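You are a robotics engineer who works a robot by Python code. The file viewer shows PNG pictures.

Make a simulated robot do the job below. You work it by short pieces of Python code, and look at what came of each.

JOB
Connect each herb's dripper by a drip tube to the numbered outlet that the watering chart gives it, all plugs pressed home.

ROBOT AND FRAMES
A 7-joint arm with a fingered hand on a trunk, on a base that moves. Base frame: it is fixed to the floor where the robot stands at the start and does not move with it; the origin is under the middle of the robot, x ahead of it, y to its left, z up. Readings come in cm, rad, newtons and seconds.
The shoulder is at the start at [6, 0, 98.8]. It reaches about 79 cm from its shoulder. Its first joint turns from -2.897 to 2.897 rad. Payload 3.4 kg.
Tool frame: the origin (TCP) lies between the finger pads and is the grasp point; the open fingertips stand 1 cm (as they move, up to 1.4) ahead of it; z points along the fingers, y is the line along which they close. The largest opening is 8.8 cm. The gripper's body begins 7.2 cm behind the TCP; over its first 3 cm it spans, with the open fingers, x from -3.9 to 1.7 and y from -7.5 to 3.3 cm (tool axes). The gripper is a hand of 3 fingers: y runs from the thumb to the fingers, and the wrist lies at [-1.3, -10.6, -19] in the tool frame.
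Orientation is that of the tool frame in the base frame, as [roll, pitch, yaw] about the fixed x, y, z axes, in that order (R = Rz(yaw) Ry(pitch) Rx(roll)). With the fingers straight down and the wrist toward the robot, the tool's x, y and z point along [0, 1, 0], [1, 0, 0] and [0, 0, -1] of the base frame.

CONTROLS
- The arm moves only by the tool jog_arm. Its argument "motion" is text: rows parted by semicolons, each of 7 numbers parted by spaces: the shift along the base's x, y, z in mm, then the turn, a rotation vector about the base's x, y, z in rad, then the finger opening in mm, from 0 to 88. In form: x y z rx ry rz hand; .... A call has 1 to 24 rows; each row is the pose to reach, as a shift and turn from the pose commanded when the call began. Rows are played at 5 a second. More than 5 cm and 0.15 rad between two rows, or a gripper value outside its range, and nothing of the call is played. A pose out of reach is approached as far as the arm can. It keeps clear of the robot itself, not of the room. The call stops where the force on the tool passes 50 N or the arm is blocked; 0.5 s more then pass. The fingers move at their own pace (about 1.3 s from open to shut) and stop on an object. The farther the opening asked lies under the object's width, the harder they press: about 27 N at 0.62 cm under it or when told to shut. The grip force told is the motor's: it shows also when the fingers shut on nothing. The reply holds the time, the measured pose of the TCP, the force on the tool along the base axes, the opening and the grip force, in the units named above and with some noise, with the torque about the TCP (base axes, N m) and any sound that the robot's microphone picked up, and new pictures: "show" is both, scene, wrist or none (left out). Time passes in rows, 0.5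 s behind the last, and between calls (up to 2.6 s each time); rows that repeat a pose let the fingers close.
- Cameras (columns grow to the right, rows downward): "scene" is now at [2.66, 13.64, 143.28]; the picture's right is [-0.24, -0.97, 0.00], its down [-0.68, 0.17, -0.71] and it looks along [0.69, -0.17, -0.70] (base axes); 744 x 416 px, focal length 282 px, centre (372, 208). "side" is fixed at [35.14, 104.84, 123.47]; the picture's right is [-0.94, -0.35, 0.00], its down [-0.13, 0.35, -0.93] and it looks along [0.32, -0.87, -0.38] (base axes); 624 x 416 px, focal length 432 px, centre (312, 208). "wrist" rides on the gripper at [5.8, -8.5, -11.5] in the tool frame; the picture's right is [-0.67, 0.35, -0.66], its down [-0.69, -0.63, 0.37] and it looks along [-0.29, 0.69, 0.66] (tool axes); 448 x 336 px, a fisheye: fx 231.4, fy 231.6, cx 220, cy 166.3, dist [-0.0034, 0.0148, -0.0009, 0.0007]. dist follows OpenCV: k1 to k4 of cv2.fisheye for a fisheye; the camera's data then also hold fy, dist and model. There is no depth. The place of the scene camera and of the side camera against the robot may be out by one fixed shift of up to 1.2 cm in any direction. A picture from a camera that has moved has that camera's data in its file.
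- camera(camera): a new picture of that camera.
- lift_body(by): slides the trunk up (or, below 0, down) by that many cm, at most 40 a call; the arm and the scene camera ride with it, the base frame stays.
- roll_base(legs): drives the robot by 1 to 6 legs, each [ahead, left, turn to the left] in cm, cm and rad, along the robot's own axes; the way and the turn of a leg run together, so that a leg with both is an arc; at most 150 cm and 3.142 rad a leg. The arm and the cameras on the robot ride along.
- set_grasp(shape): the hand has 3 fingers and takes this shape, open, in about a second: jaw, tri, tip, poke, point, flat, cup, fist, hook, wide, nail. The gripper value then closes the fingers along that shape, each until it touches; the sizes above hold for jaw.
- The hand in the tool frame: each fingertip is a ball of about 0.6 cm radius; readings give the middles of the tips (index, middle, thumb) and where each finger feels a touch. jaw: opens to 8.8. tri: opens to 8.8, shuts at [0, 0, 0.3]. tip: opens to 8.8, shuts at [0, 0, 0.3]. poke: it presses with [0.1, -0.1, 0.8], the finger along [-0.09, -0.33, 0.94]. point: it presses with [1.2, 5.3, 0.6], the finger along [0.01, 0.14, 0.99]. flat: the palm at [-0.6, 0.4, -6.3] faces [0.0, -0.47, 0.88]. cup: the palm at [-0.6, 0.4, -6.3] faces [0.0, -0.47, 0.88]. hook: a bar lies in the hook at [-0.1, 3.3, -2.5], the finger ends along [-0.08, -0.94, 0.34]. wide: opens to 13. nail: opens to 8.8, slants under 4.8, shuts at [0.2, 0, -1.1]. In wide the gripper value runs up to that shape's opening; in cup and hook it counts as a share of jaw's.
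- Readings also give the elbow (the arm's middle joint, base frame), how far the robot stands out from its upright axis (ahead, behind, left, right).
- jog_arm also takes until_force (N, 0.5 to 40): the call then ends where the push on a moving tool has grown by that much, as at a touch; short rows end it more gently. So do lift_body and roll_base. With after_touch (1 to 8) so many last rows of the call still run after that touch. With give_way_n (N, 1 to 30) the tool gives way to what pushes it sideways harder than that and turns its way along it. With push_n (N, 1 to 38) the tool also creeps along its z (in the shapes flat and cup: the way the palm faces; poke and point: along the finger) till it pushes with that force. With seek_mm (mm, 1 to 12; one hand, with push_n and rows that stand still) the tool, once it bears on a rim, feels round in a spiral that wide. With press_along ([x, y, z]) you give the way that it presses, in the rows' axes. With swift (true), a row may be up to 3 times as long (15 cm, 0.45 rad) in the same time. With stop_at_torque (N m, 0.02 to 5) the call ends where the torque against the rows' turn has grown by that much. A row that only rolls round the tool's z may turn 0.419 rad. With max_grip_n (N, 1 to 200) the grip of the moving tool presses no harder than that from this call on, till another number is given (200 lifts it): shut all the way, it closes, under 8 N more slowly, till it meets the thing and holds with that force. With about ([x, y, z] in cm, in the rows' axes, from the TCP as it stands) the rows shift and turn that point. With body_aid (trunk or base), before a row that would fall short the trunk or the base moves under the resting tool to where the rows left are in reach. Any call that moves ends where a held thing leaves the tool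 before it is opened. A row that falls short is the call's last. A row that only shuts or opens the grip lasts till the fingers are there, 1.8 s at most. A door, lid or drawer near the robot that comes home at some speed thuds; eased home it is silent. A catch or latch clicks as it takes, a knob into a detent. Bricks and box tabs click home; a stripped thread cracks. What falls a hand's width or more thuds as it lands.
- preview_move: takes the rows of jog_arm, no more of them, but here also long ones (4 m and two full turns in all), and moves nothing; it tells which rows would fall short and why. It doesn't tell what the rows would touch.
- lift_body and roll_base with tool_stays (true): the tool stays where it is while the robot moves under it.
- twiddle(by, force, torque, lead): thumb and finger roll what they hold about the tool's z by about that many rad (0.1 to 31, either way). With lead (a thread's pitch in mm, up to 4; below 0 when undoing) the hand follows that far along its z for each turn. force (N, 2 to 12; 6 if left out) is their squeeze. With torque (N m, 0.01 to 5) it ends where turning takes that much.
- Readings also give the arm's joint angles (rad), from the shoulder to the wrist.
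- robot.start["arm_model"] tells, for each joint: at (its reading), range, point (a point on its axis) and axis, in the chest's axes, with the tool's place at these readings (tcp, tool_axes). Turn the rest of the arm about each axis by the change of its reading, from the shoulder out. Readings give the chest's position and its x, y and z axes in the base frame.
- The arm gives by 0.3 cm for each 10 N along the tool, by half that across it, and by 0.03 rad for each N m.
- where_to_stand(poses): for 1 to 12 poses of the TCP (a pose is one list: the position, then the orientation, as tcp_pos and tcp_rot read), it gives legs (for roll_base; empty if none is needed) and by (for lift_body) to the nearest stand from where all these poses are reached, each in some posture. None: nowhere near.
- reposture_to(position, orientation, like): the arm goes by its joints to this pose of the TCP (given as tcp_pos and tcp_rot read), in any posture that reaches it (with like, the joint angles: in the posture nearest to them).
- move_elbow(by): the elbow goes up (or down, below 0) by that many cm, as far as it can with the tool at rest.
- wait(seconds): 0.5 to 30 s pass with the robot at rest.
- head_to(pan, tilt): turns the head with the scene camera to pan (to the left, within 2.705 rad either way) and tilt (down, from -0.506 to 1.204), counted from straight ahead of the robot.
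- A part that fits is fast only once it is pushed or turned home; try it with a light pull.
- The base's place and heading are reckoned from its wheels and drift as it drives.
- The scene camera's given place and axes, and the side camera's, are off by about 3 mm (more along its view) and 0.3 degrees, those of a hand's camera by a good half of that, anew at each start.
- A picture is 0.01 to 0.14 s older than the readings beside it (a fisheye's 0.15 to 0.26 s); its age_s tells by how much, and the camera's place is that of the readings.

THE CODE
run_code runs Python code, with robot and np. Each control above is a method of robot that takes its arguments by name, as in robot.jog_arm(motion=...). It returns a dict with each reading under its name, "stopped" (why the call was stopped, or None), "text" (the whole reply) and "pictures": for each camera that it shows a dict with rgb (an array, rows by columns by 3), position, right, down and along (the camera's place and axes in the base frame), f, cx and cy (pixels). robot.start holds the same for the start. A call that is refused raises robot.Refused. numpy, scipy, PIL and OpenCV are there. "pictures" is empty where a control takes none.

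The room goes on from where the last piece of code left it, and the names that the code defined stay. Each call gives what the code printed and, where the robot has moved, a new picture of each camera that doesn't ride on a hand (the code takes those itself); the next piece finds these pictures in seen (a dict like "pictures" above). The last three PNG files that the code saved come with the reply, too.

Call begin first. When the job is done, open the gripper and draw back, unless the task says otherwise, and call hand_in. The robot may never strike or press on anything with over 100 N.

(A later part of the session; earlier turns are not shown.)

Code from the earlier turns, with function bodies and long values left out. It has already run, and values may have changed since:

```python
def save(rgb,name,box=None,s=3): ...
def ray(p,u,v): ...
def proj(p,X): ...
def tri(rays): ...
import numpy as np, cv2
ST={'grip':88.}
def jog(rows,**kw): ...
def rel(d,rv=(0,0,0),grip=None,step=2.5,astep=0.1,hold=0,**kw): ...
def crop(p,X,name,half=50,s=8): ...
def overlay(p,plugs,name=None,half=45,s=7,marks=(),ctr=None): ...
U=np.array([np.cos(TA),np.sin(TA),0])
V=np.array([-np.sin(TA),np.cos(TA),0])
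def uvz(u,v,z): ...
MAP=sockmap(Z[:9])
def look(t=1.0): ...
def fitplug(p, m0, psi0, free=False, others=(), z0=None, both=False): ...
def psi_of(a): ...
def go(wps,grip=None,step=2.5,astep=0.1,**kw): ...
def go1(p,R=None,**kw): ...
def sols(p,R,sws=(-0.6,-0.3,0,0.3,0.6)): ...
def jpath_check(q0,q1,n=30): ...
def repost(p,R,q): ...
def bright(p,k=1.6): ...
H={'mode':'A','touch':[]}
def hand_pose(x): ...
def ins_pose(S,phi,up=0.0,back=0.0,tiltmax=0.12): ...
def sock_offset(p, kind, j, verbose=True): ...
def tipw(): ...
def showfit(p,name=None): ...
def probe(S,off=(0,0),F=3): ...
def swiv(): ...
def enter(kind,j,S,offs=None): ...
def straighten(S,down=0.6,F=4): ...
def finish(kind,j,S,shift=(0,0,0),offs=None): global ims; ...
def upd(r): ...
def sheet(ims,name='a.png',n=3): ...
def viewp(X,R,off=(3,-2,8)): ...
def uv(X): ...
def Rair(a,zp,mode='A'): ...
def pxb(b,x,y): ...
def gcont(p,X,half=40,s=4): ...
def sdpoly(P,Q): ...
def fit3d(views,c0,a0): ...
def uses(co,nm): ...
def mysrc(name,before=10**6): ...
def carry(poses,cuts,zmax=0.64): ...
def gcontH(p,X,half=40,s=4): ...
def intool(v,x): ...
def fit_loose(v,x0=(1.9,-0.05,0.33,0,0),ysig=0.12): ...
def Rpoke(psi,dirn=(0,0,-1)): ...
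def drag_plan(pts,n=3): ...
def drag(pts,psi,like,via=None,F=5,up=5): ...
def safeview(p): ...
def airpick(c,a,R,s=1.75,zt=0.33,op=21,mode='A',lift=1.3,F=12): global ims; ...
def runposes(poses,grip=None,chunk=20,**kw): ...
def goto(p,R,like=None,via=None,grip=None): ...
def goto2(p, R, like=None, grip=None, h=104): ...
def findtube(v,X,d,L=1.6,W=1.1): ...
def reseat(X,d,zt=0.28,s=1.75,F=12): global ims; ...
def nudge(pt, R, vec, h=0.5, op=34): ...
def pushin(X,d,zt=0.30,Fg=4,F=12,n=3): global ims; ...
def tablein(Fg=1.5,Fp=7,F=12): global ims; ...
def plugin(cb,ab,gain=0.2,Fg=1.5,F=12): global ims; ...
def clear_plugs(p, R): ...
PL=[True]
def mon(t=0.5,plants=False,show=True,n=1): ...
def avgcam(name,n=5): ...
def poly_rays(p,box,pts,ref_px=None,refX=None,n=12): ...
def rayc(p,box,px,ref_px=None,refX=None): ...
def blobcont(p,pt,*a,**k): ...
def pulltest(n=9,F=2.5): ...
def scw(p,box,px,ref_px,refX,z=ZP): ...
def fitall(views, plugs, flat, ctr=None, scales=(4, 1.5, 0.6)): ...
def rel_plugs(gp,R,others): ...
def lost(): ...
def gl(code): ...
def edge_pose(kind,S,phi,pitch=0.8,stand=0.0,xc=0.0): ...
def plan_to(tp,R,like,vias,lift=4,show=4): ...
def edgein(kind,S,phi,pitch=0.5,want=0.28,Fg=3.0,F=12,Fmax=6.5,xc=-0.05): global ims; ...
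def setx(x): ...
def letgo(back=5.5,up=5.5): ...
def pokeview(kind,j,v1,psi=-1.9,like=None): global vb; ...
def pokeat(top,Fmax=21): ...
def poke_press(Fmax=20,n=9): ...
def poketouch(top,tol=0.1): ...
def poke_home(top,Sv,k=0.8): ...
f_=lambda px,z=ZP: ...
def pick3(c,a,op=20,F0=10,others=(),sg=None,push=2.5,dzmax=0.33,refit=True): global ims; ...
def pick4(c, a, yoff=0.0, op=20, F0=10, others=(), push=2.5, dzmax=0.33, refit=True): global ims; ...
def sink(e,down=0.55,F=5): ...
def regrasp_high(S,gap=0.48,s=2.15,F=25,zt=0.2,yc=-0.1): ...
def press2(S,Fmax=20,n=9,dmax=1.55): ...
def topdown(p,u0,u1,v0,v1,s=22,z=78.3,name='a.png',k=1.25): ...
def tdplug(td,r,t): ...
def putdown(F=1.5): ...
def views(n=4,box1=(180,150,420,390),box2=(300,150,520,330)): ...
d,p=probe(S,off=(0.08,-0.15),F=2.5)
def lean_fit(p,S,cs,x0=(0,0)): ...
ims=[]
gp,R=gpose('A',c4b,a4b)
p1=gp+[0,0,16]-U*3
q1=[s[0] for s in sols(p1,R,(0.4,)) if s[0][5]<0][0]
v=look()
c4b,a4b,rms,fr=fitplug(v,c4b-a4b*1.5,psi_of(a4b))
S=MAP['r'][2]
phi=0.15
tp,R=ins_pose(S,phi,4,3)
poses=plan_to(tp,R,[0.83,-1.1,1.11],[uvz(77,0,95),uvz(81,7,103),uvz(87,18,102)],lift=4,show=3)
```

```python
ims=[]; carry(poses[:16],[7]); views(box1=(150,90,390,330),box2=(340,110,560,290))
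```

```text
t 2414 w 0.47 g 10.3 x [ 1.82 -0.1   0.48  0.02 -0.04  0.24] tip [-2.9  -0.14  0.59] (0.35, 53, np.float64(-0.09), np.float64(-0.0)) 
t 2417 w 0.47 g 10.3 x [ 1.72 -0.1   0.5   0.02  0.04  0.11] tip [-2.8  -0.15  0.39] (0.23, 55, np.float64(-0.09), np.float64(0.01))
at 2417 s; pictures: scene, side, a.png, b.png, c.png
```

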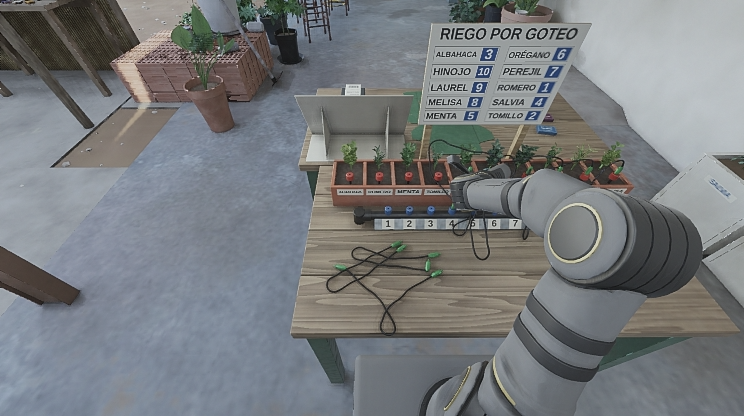

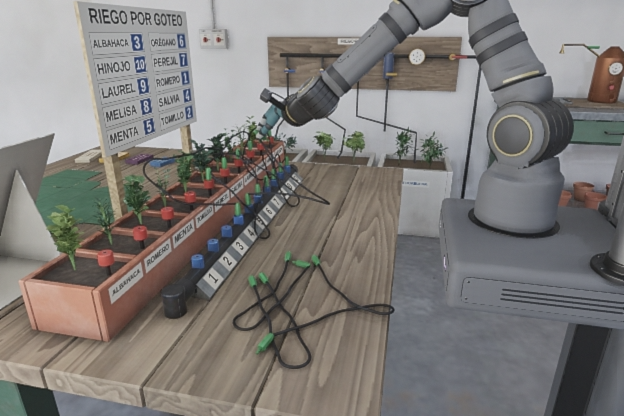

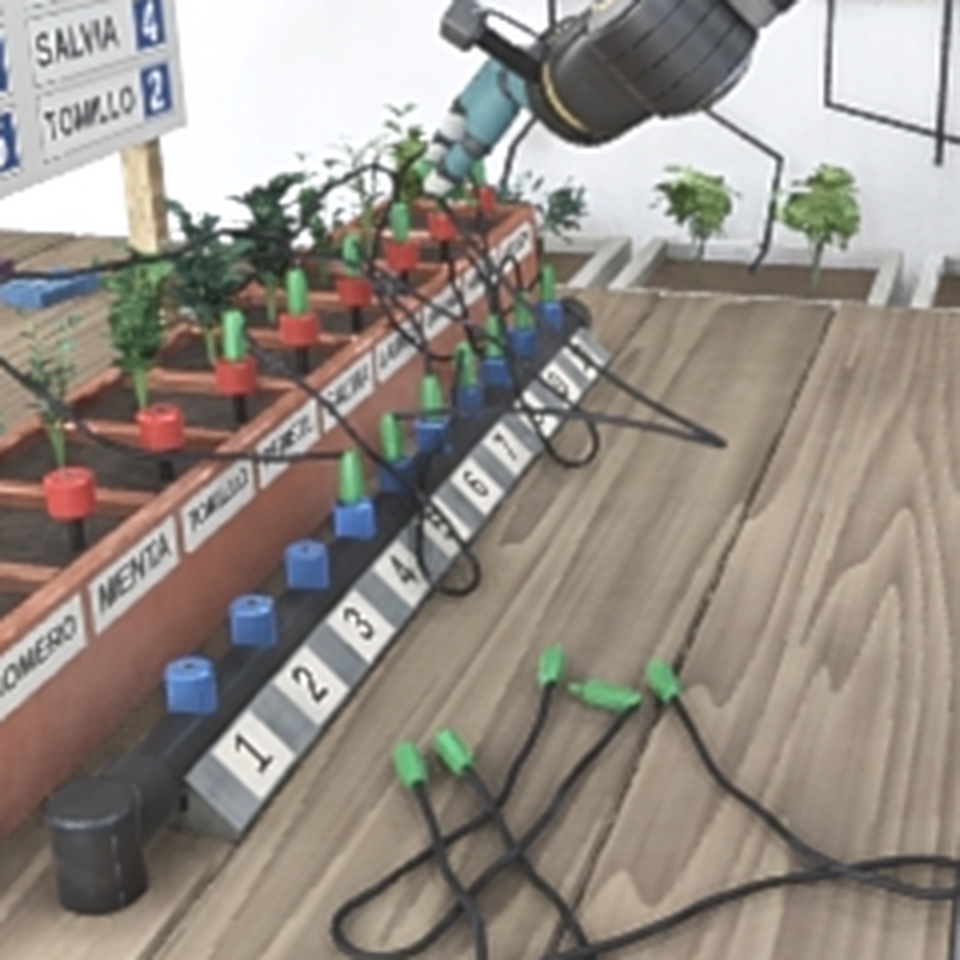

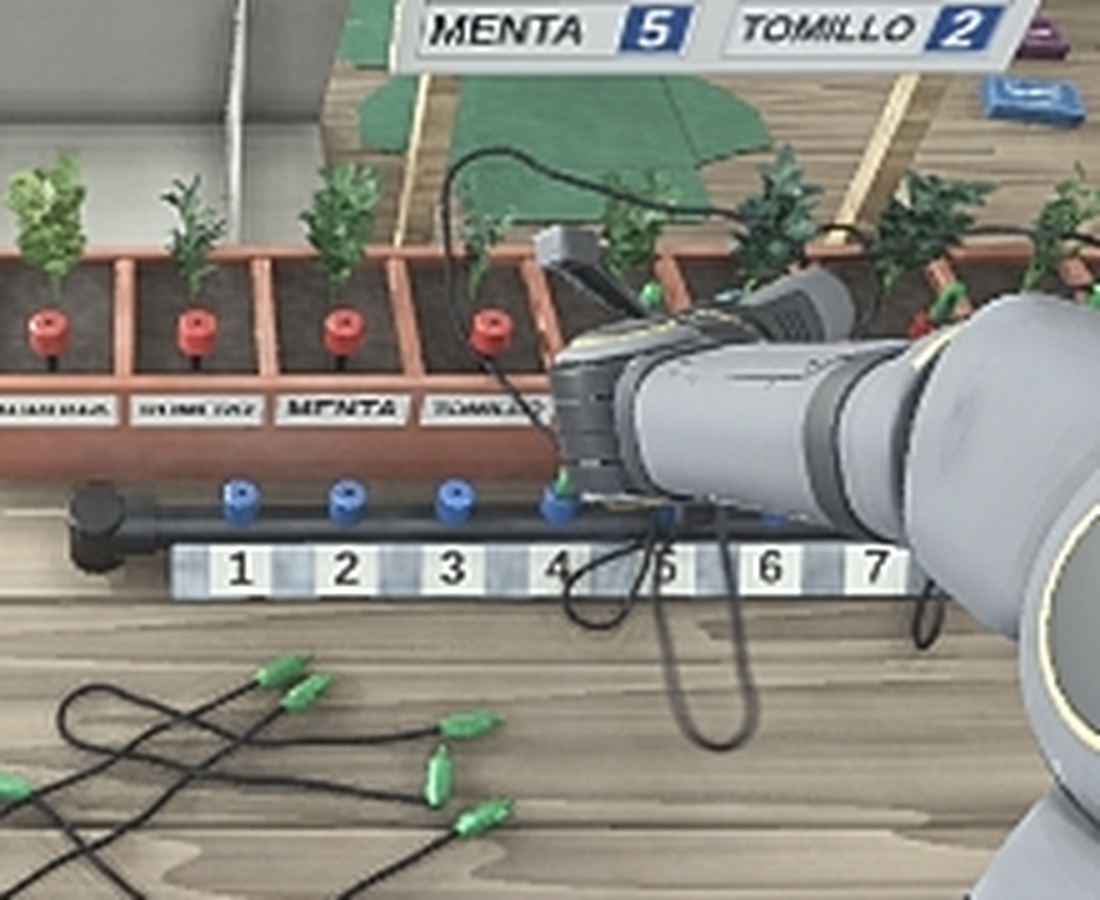

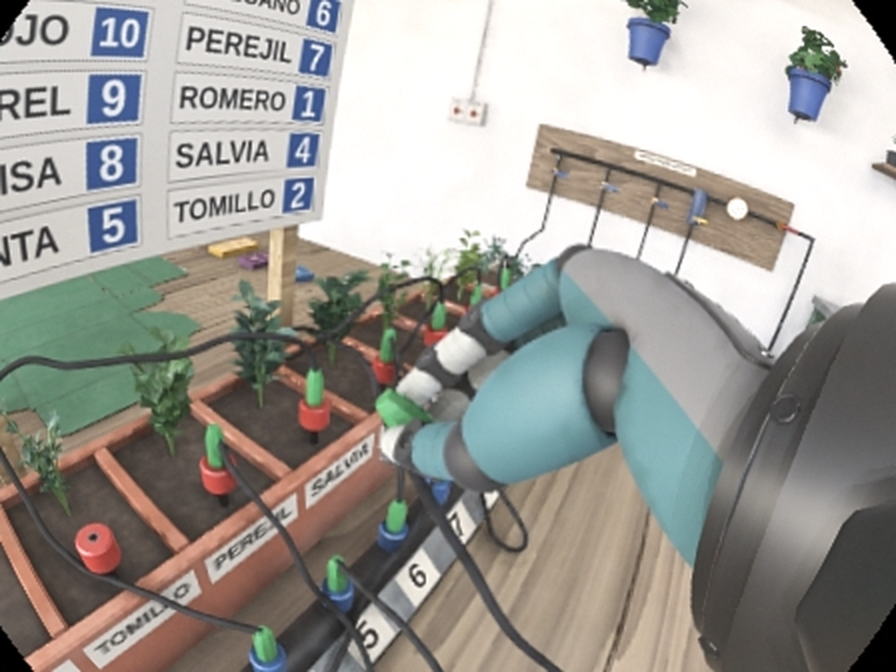

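```python
xk=H['x'].copy(); PL[0]=True
runposes(poses[16:]); p=look(0.7); print(ST['r']['width'],ST['r'].get('touch'))
ps=avgcam('side',5); crop(bright(ps,1.2),S+[0,0,4],'a.png',45,10); save(bright(p,1.3)['rgb'],'c.png',None,2); sheet([intool(p,xk[:5])],'b.png',n=1)
```

```text
0.47 [[0.5, 0.55, 0.28], [-0.85, 0.49, 0.35], [-0.07, -0.66, 0.42]]
at 2422 s; pictures: scene, side, a.png, c.png, b.png
```

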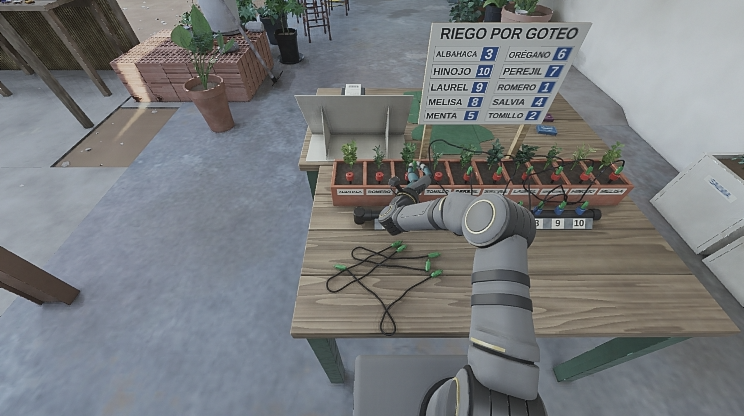

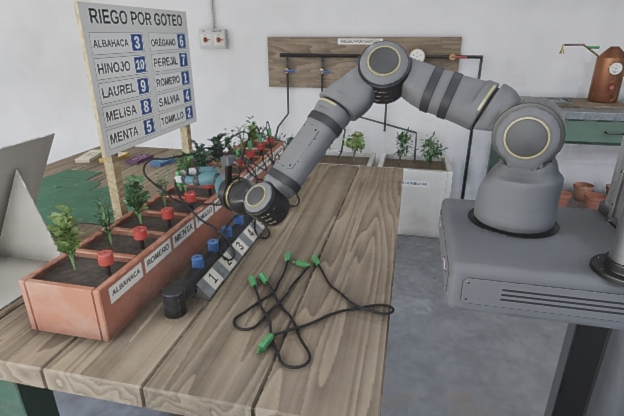

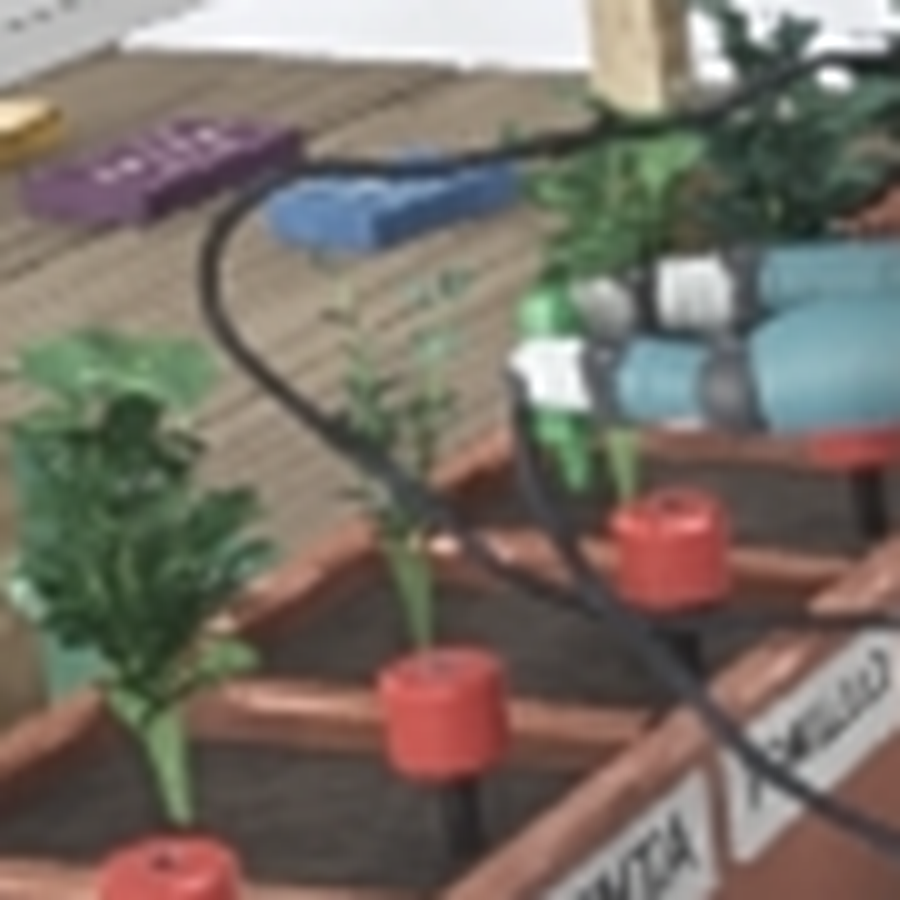

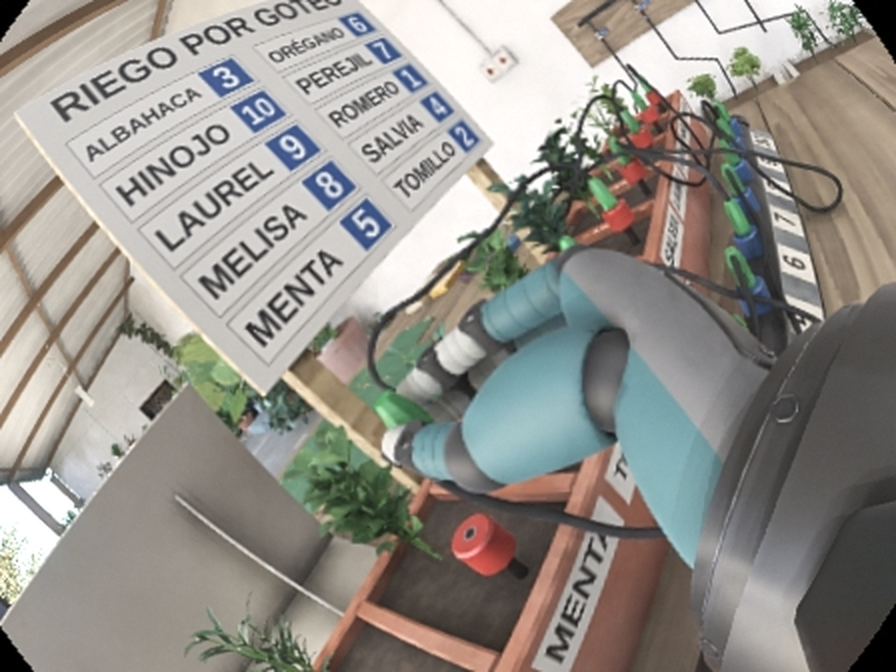

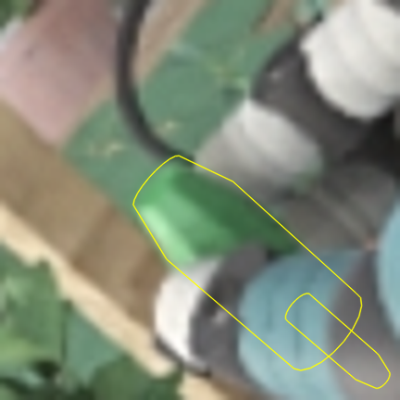

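```python
bs=crop(bright(ps,1.2),S+[0,0,4],'a.png',45,10)
rs=poly_rays(ps,bs,[(525,330),(520,400),(530,480),(570,560),(620,625),(700,710),(800,790),(890,845)],ref_px=(440,667),refX=S)
tw=tipw(); print('tip',uv(tw-S))
for px in [(440,483),(470,494),(500,503),(560,519),(610,531),(655,536)]:
    rw=ray(p,*pxb((0,0,2),*px)); b=min((tri([rw,r_]) for r_ in rs),key=lambda t:t[1][0]); print(px,'rel tip',uv(b[0]-tw),'abs',uv(b[0]),round(b[1][0],2))
print((proj(ps,tw)-proj(ps,S))*10+[440,667])
```

```text
tip [-3.1  -0.49  3.97]
(440, 483) rel tip [0.19 0.95 0.39] abs [92.39 25.74 94.85] 0.03
(470, 494) rel tip [-0.06  0.64 -0.74] abs [92.15 25.43 93.71] 0.03
(500, 503) rel tip [-0.44  0.29 -1.96] abs [91.77 25.08 92.49] 0.02
(560, 519) rel tip [-1.67 -0.22 -3.99] abs [90.54 24.57 90.46] 0.01
(610, 531) rel tip [-3.04 -0.5  -5.51] abs [89.16 24.29 88.94] 0.01
(655, 536) rel tip [-4.35 -0.92 -6.82] abs [87.86 23.87 87.64] 0.01
[566.73 489.29]
at 2422 s; pictures: a.png
```

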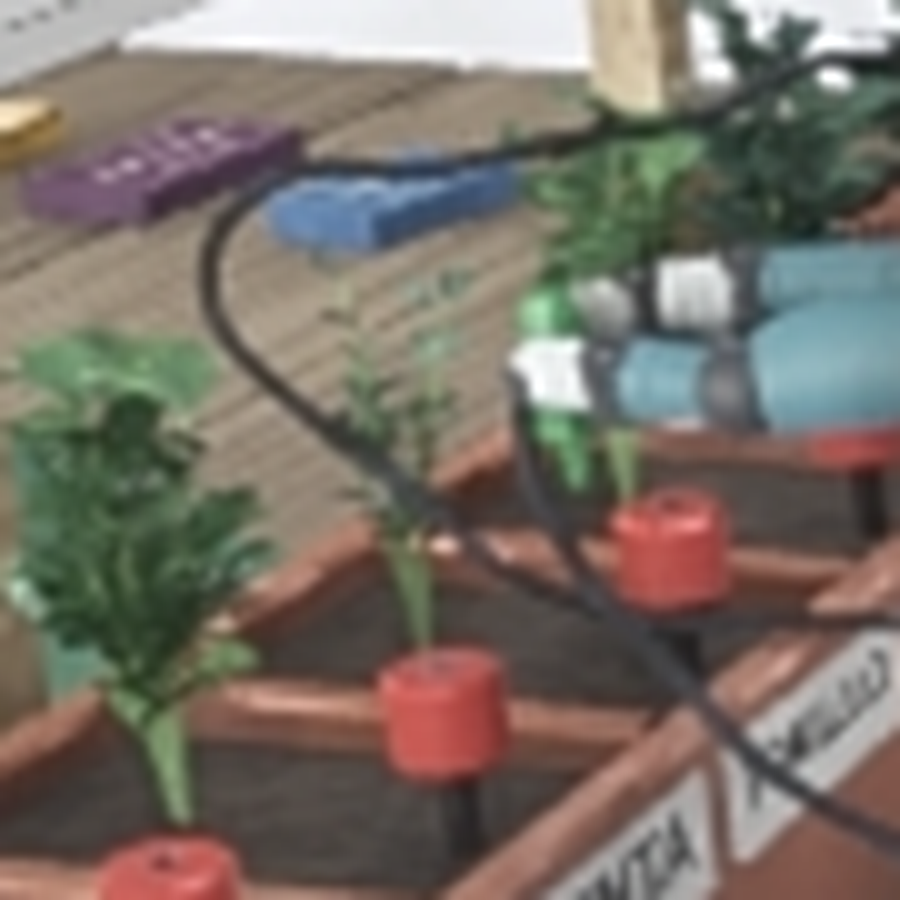

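```python
setx(xk); d=sock_offset(p,'r',2); S=MAP['r'][2]+d
tp,R=ins_pose(S,phi,0.7)
go([(tp+[0,0,3.3]+U*0.4-V*2.7,R),(tp+U*0.4-V*2.7,R)],step=1.0); p=look(0.7); print(ST['r']['width'],ST['r']['mean force']); d2=sock_offset(p,'r',2)
ps=avgcam('side',5); crop(bright(ps,1.2),S+[0,0,1],'a.png',30,14); crop(bright(p,1.3),S+[0,0,1],'c.png',80,5); sheet([intool(p,xk[:5])],'b.png',n=1)
```

```text
Traceback (most recent call last):
  File "code359", line 1, in <module>
    setx(xk); d=sock_offset(p,'r',2); S=MAP['r'][2]+d
    ~~~~^^^^
  File "code268", line 2, in setx
    H['x'][:5]=x; H['c'],H['a']=hand_pose(H['x']); H['tip']=H['c']+H['a']*PD['Lt']
    ~~~~~~^^^^
ValueError: could not broadcast input array from shape (6,) into shape (5,)
at 2422 s; pictures: none, as the robot has not moved
```

```python
xk=xk[:5]; setx(xk); d=sock_offset(p,'r',2); S=MAP['r'][2]+d
tp,R=ins_pose(S,phi,0.7)
go([(tp+[0,0,3.3]+U*0.4-V*2.7,R),(tp+U*0.4-V*2.7,R)],step=1.0); p=look(0.7); print(ST['r']['width'],ST['r']['mean force']); d2=sock_offset(p,'r',2)
ps=avgcam('side',5); crop(bright(ps,1.2),S+[0,0,1],'a.png',30,14); crop(bright(p,1.3),S+[0,0,1],'c.png',80,5); sheet([intool(p,xk[:5])],'b.png',n=1)
```

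```text
offset [-0.06  0.19 -0.02] holes ['r2'] outlines ['b1', 'r2'] 0.22
0.47 [0.25, 0.09, 0.35]
   offset [-0.03  0.24 -0.04] holes ['r2'] outlines ['b1', 'b2', 'r2', 'r3'] 0.3
at 2425 s; pictures: scene, side, a.png, c.png, b.png
```

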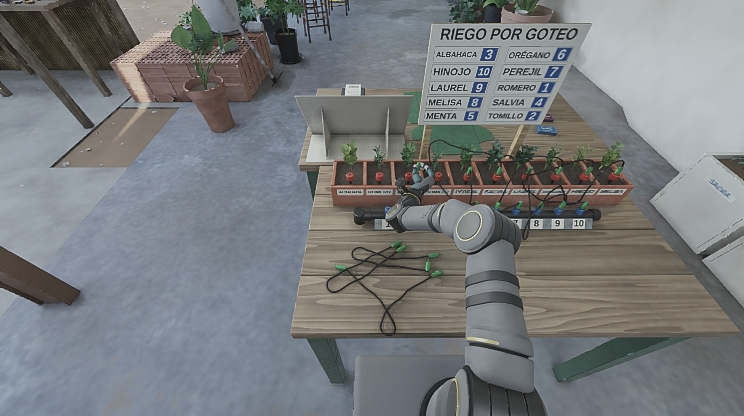

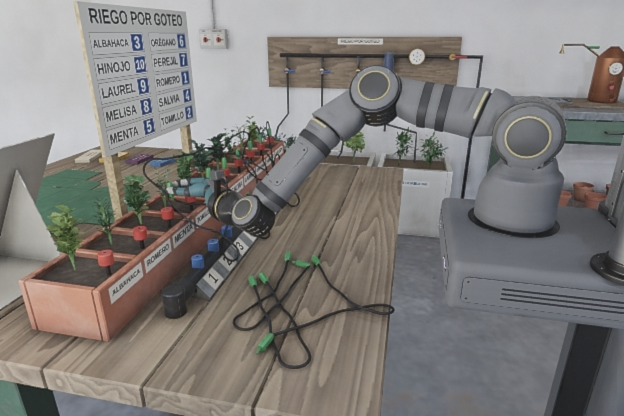

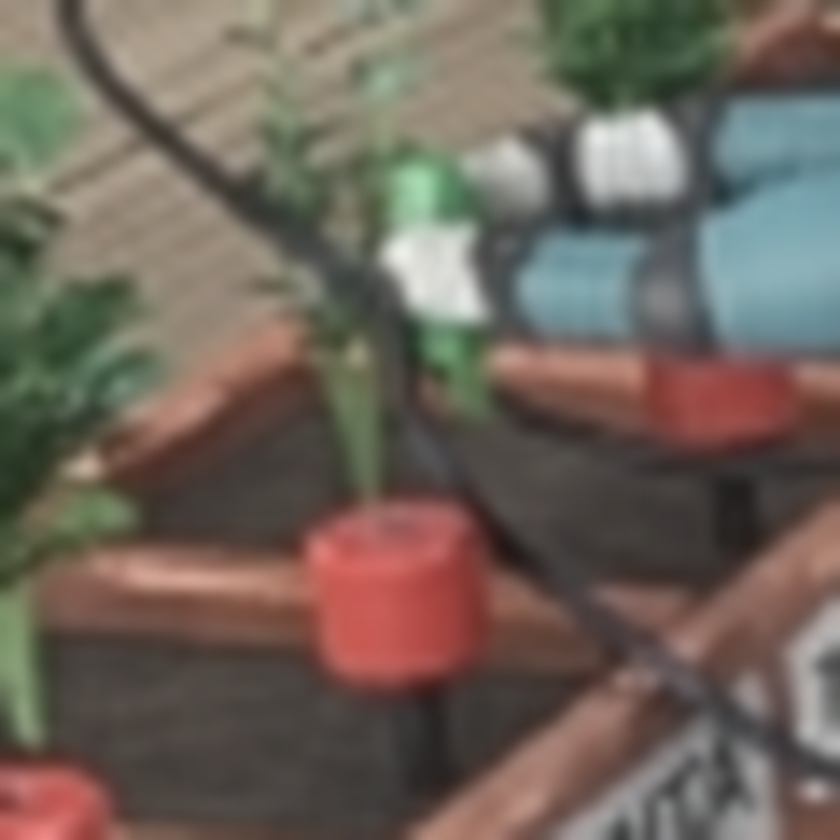

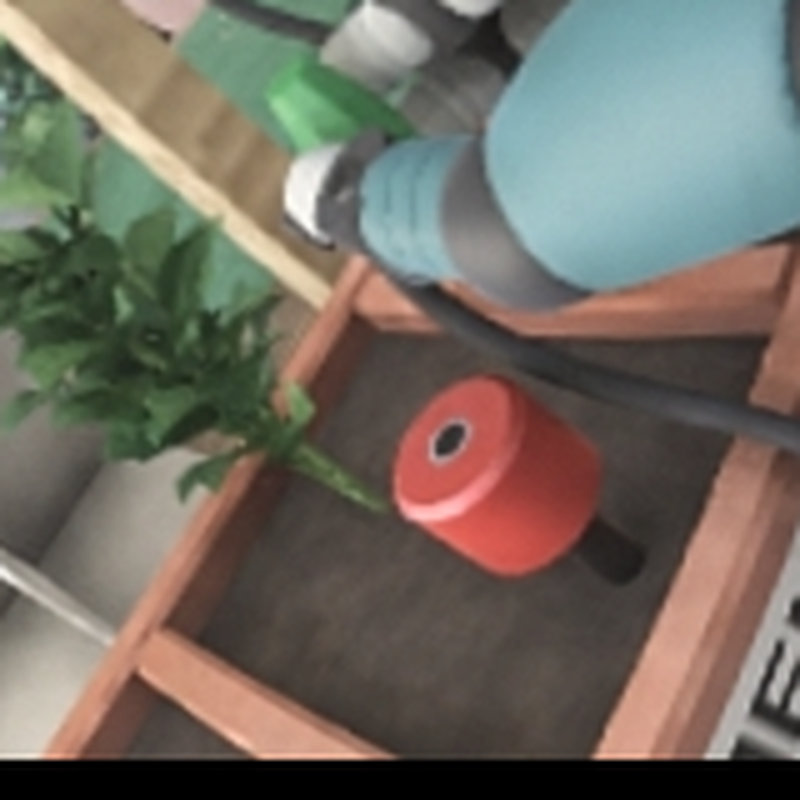

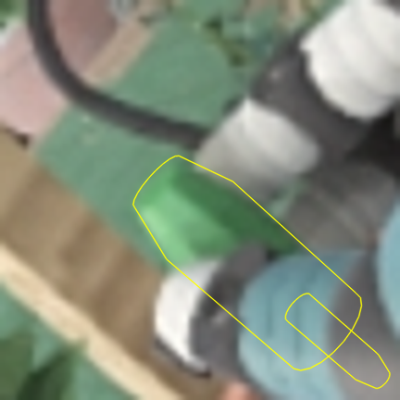

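```python
S=MAP['r'][2]+(d+d2)/2; tp,R=ins_pose(S,phi,0.6)
go([(tp+U*0.3+V*0.9,R)],step=0.5); look(0.5); go([(tp,R)],step=0.4); p=look(0.8); print(ST['r']['width'],ST['r']['mean force'],tipw()-S); d3=sock_offset(p,'r',2)
ps=avgcam('side',5); crop(bright(ps,1.2),S,'a.png',20,20); crop(bright(p,1.3),S+[0,0,1],'c.png',80,5); sheet([intool(p,xk[:5])],'b.png',n=1)
```

```text
0.45 [-0.17, 0.15, -0.01] [ 0.12 -0.03  0.57]
   offset [ 0.03  0.08 -0.08] holes [] outlines ['b1', 'b2', 'r2'] 0.81
at 2430 s; pictures: scene, side, a.png, c.png, b.png
```

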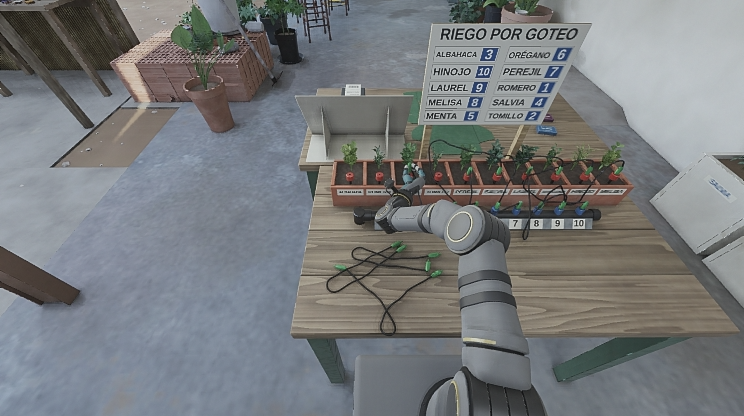

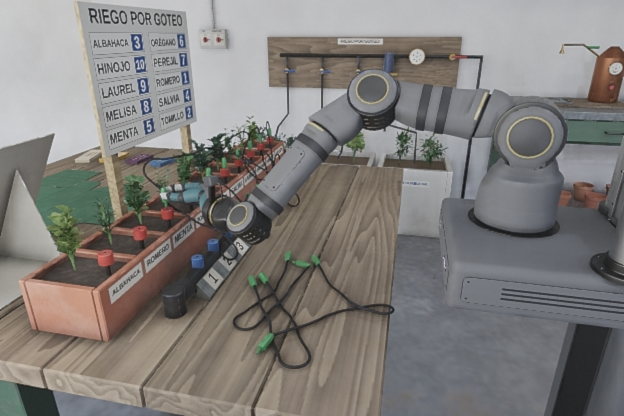

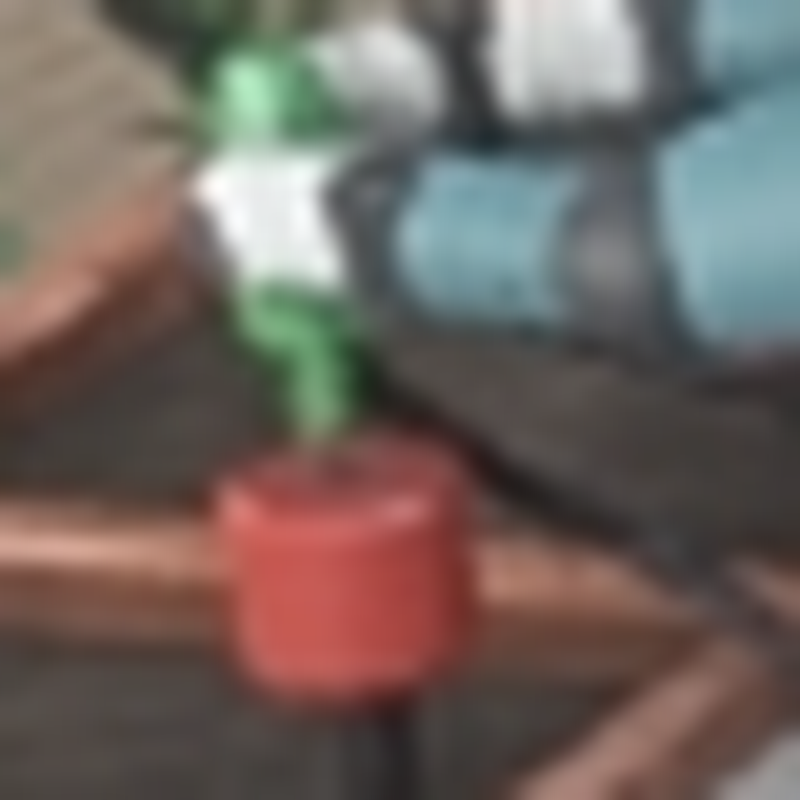

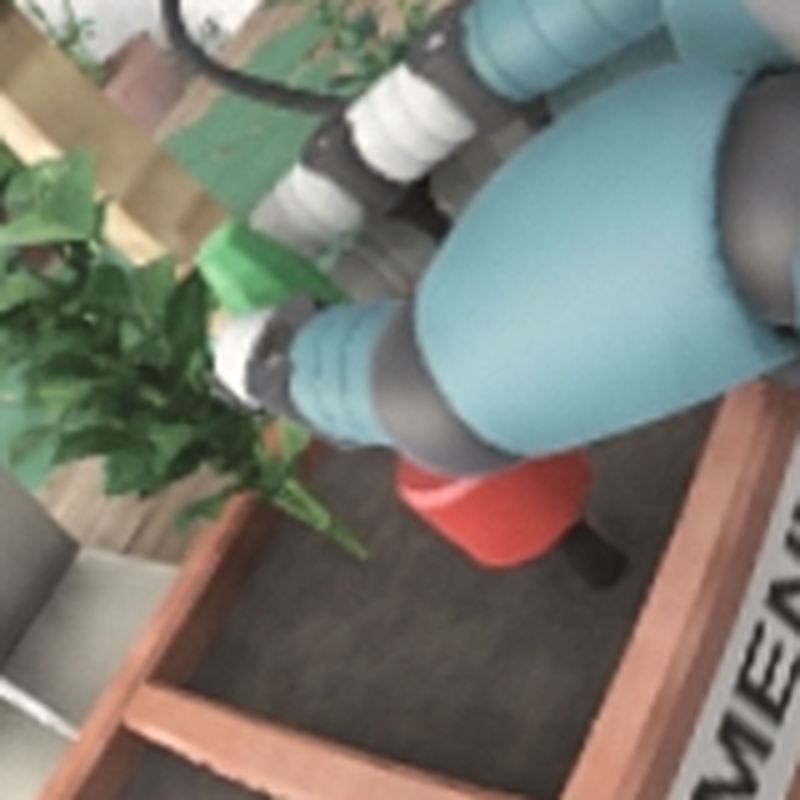

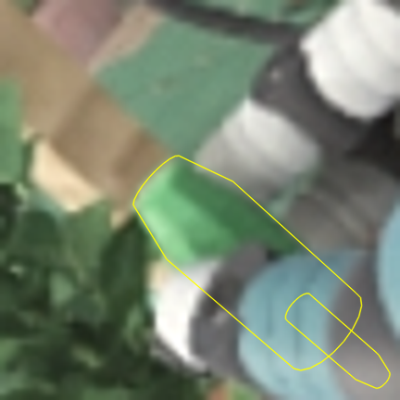

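```python
H['snap']=False; d_,p=probe(S,F=2.5); ps=avgcam('side',5); crop(bright(ps,1.2),S,'a.png',20,20); sheet([intool(p,xk[:5])],'b.png',n=1)
```

```text
probe off [0 0] -> tip-S [-0.18 -0.04 -0.04] F [-0.28, 0.11, 2.02] w 0.48 stopped
at 2433 s; pictures: scene, side, a.png, b.png
```

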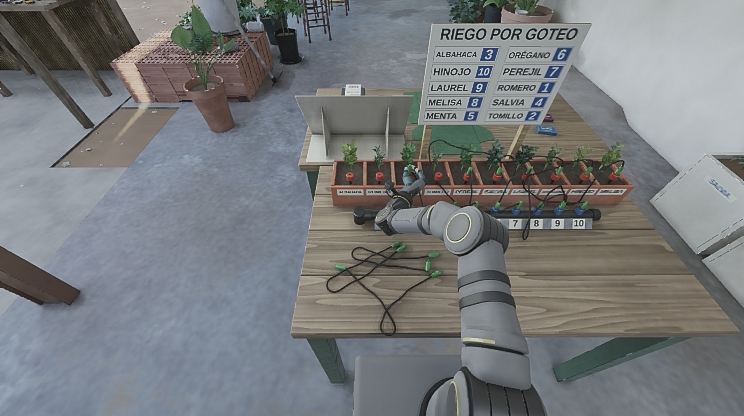

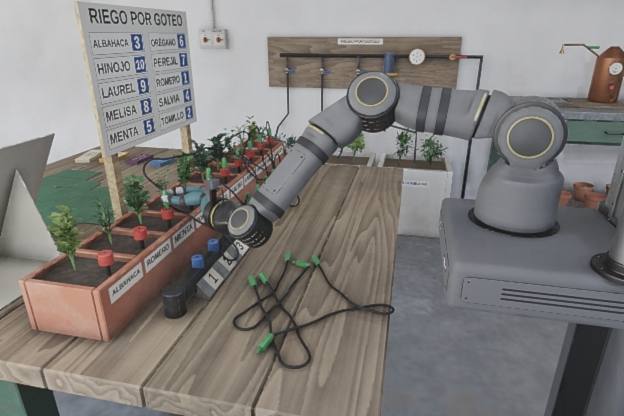

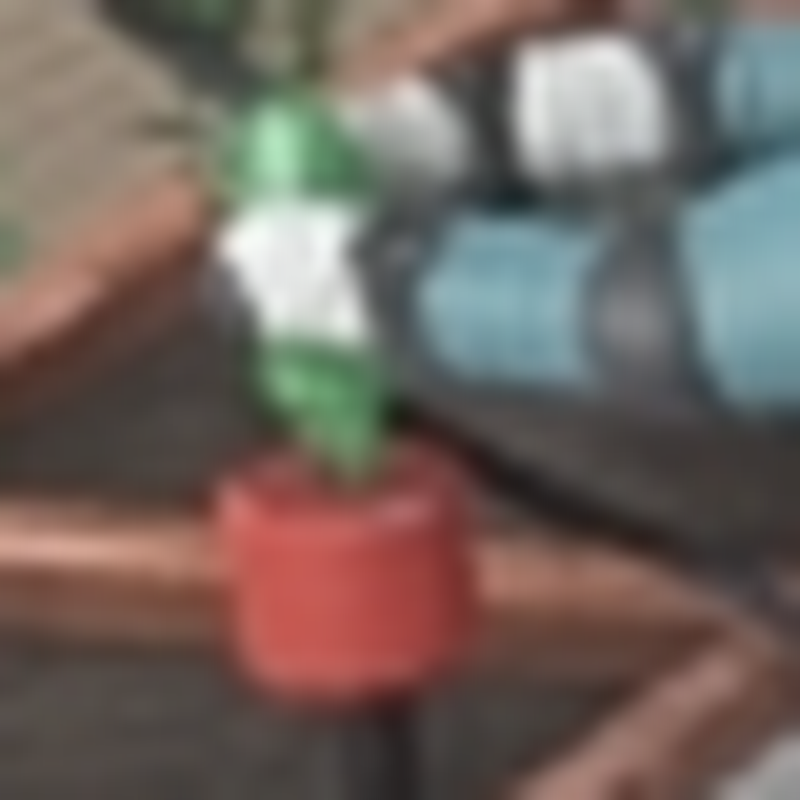

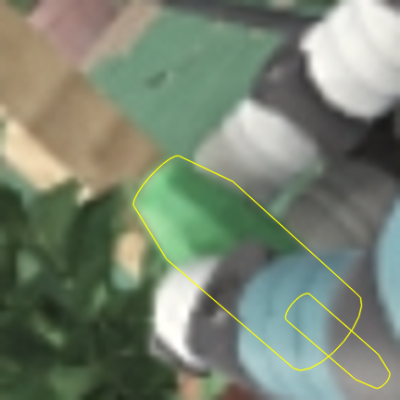

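```python
def centre(S,h=0.3,n=3,tol=0.06):
    for i in range(n):
        e=S+[0,0,h]-tipw(); rel(e*np.array([0.85,0.85,1]),step=0.3); look(0.8); e=S+[0,0,h]-tipw()
        if np.linalg.norm(e[:2])<tol: break
    print('centred',-e)
def probe2(S,F=2.5):
    h=(tipw()-S)[2]; r=jog([[0,0,-0.7*(i+1),0,0,0,0] for i in range(min(24,int((h+0.7)/0.07)))],until_force=F); p=look(0.6); e=tipw()-S
    print('probe2 tip-S',e,'F',ST['r']['mean force'],'w',ST['r']['width'],'stopped' if r['stopped'] else 'no touch'); return -e[2],p
rel([0,0,0.35],step=0.3); look(0.5); centre(S); d_,p=probe2(S); ps=avgcam('side',5); crop(bright(ps,1.2),S,'a.png',20,20); sheet([intool(p,xk[:5])],'b.png',n=1)
```

```text
centred [-0.04  0.04  0.05]
probe2 tip-S [ 0.04 -0.05 -0.22] F [0.6, -0.08, 0.06] w 0.48 stopped
at 2439 s; pictures: scene, side, a.png, b.png
```

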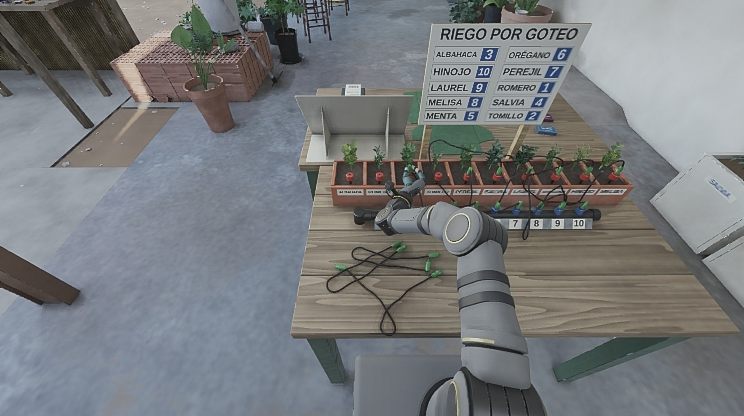

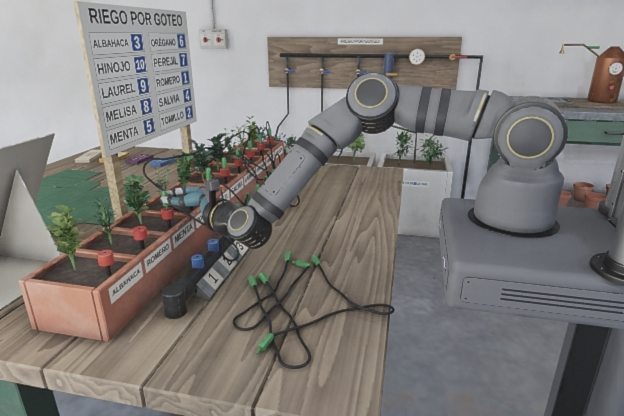

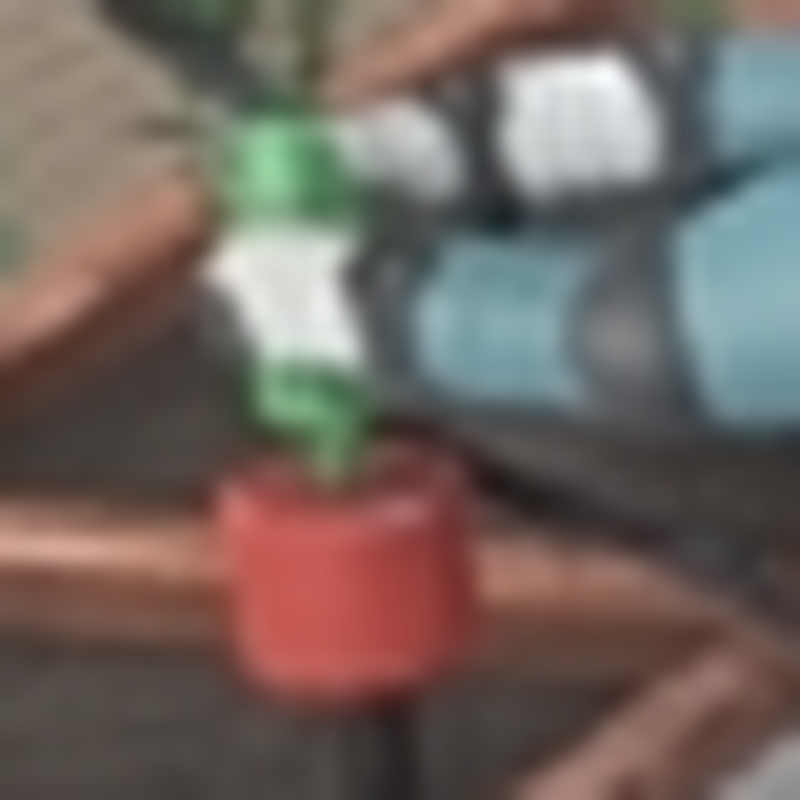

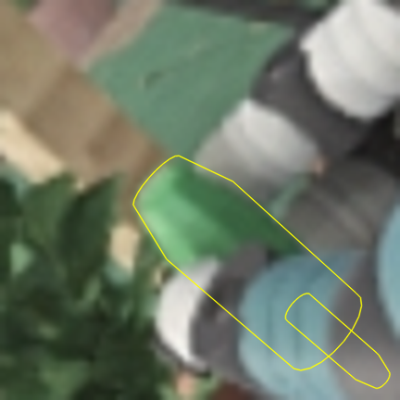

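```python
p=sink(np.array([0.0,0.0]),down=0.6,F=5)
if ST['r']['mean force'][2]<3: p=sink(np.array([0.0,0.0]),down=0.3,F=4)
print(tipw()-S); ps=avgcam('side',5); crop(bright(ps,1.2),S,'a.png',20,20); sheet([intool(p,xk[:5])],'b.png',n=1)
```

```text
sink True [0.45, -1.14, -0.18] [-0.04, 0.01, -0.05] 0.44 depth 0.27
sink True [1.12, -1.24, 2.37] [-0.03, -0.01, -0.01] 0.47 depth 0.48
[ 0.15 -0.06 -0.48]
at 2444 s; pictures: scene, side, a.png, b.png
```

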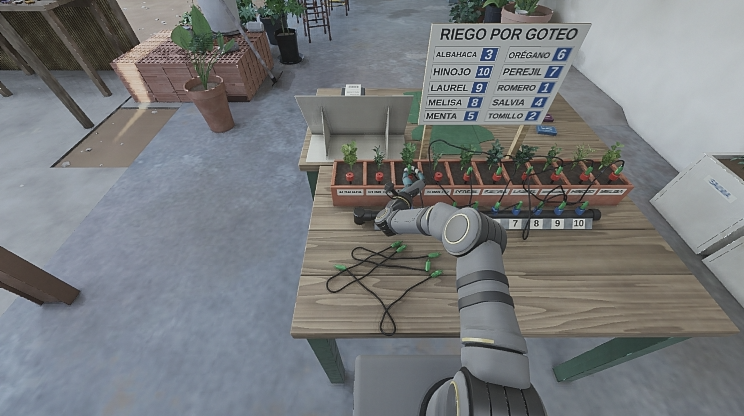

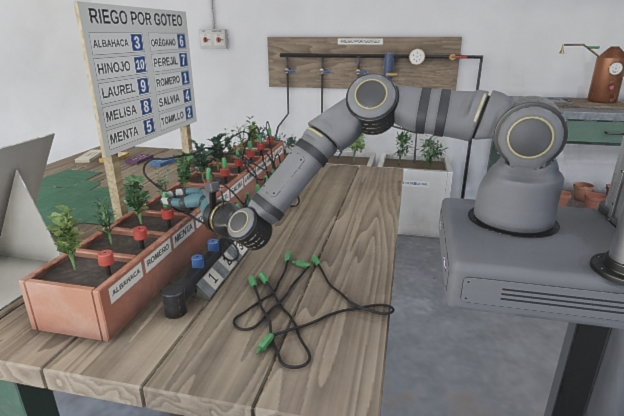

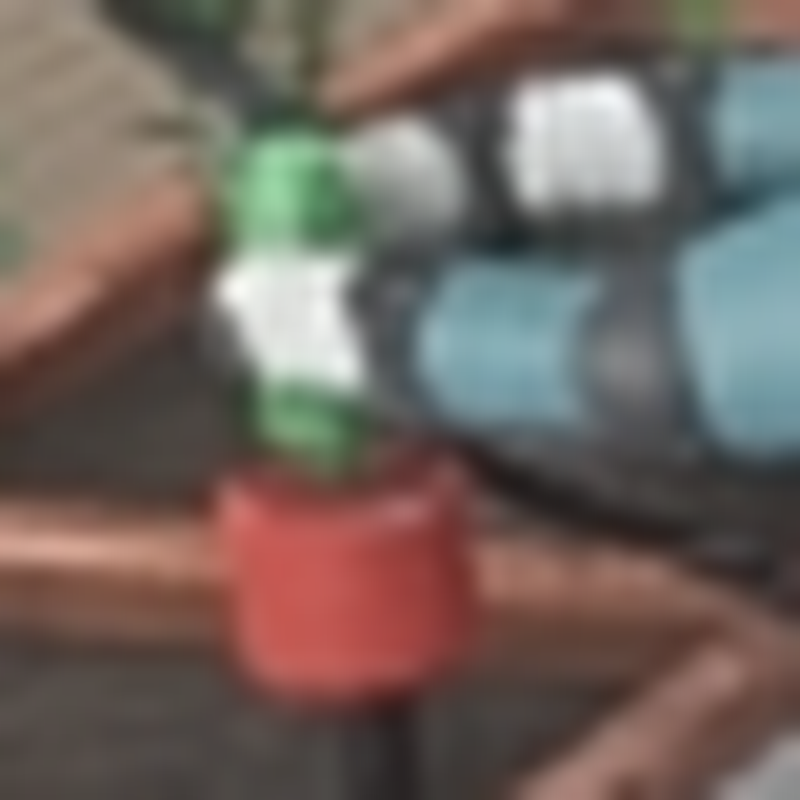

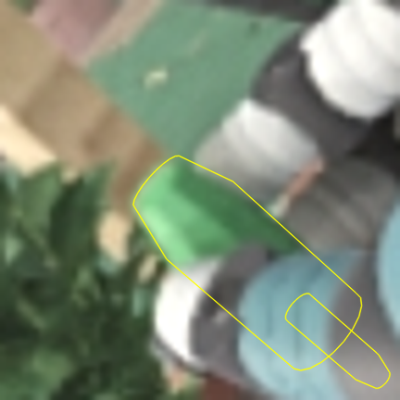

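```python
rel([0.06,-0.1,0]); look(0.6); print(ST['r']['mean force'],tipw()-S)
p=sink(np.array([0.0,0.0]),down=0.3,F=3.5)
print(tipw()-S); ps=avgcam('side',5); crop(bright(ps,1.2),S,'a.png',20,20); sheet([intool(p,xk[:5])],'b.png',n=1)
```

```text
[0.61, 0.56, 2.16] [-0.   -0.05 -0.5 ]
sink False [0.67, 0.26, 5.25] [0.01, -0.03, -0.03] 0.46 depth 0.53
[ 0.09 -0.24 -0.53]
at 2447 s; pictures: scene, side, a.png, b.png
```

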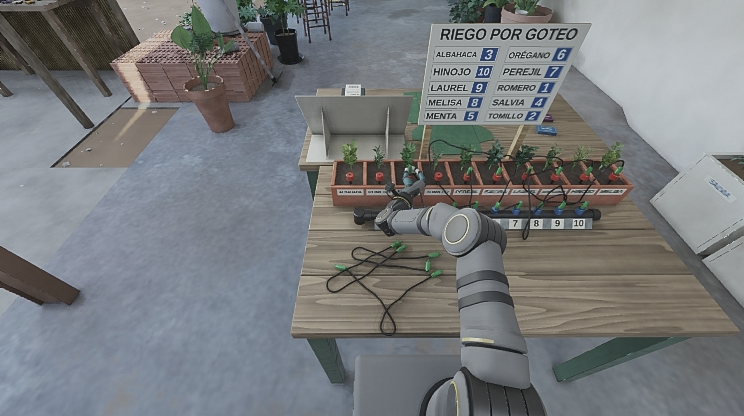

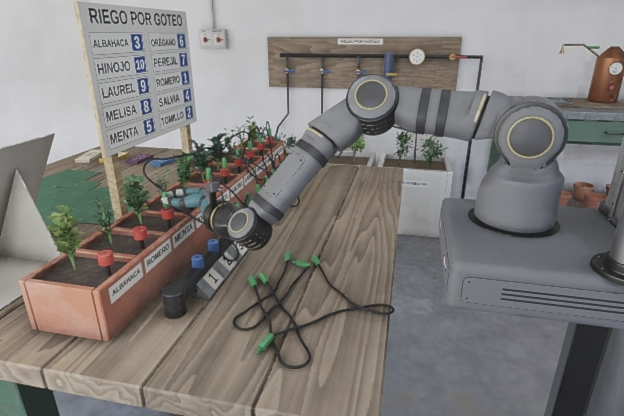

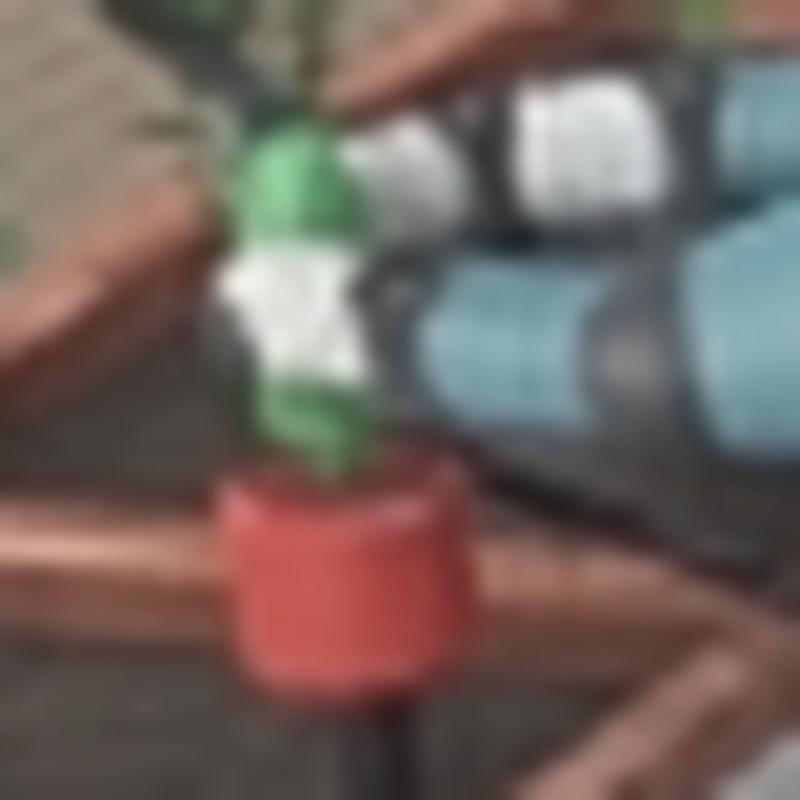

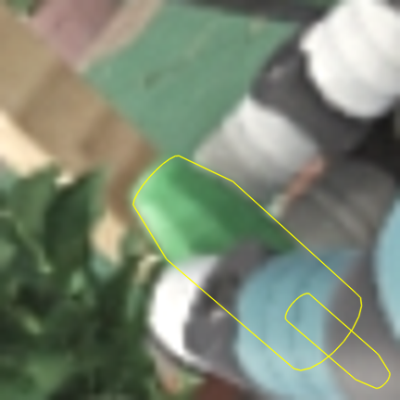

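```python
im=regrasp_high(S+U*0.05,gap=0.52); sheet([im],'b.png',n=1); ps=avgcam('side',5); crop(bright(ps,1.2),S,'a.png',20,20)
```

```text
at [-0.05  0.07 -0.05] None
at 2453 s; pictures: scene, side, b.png, a.png
```

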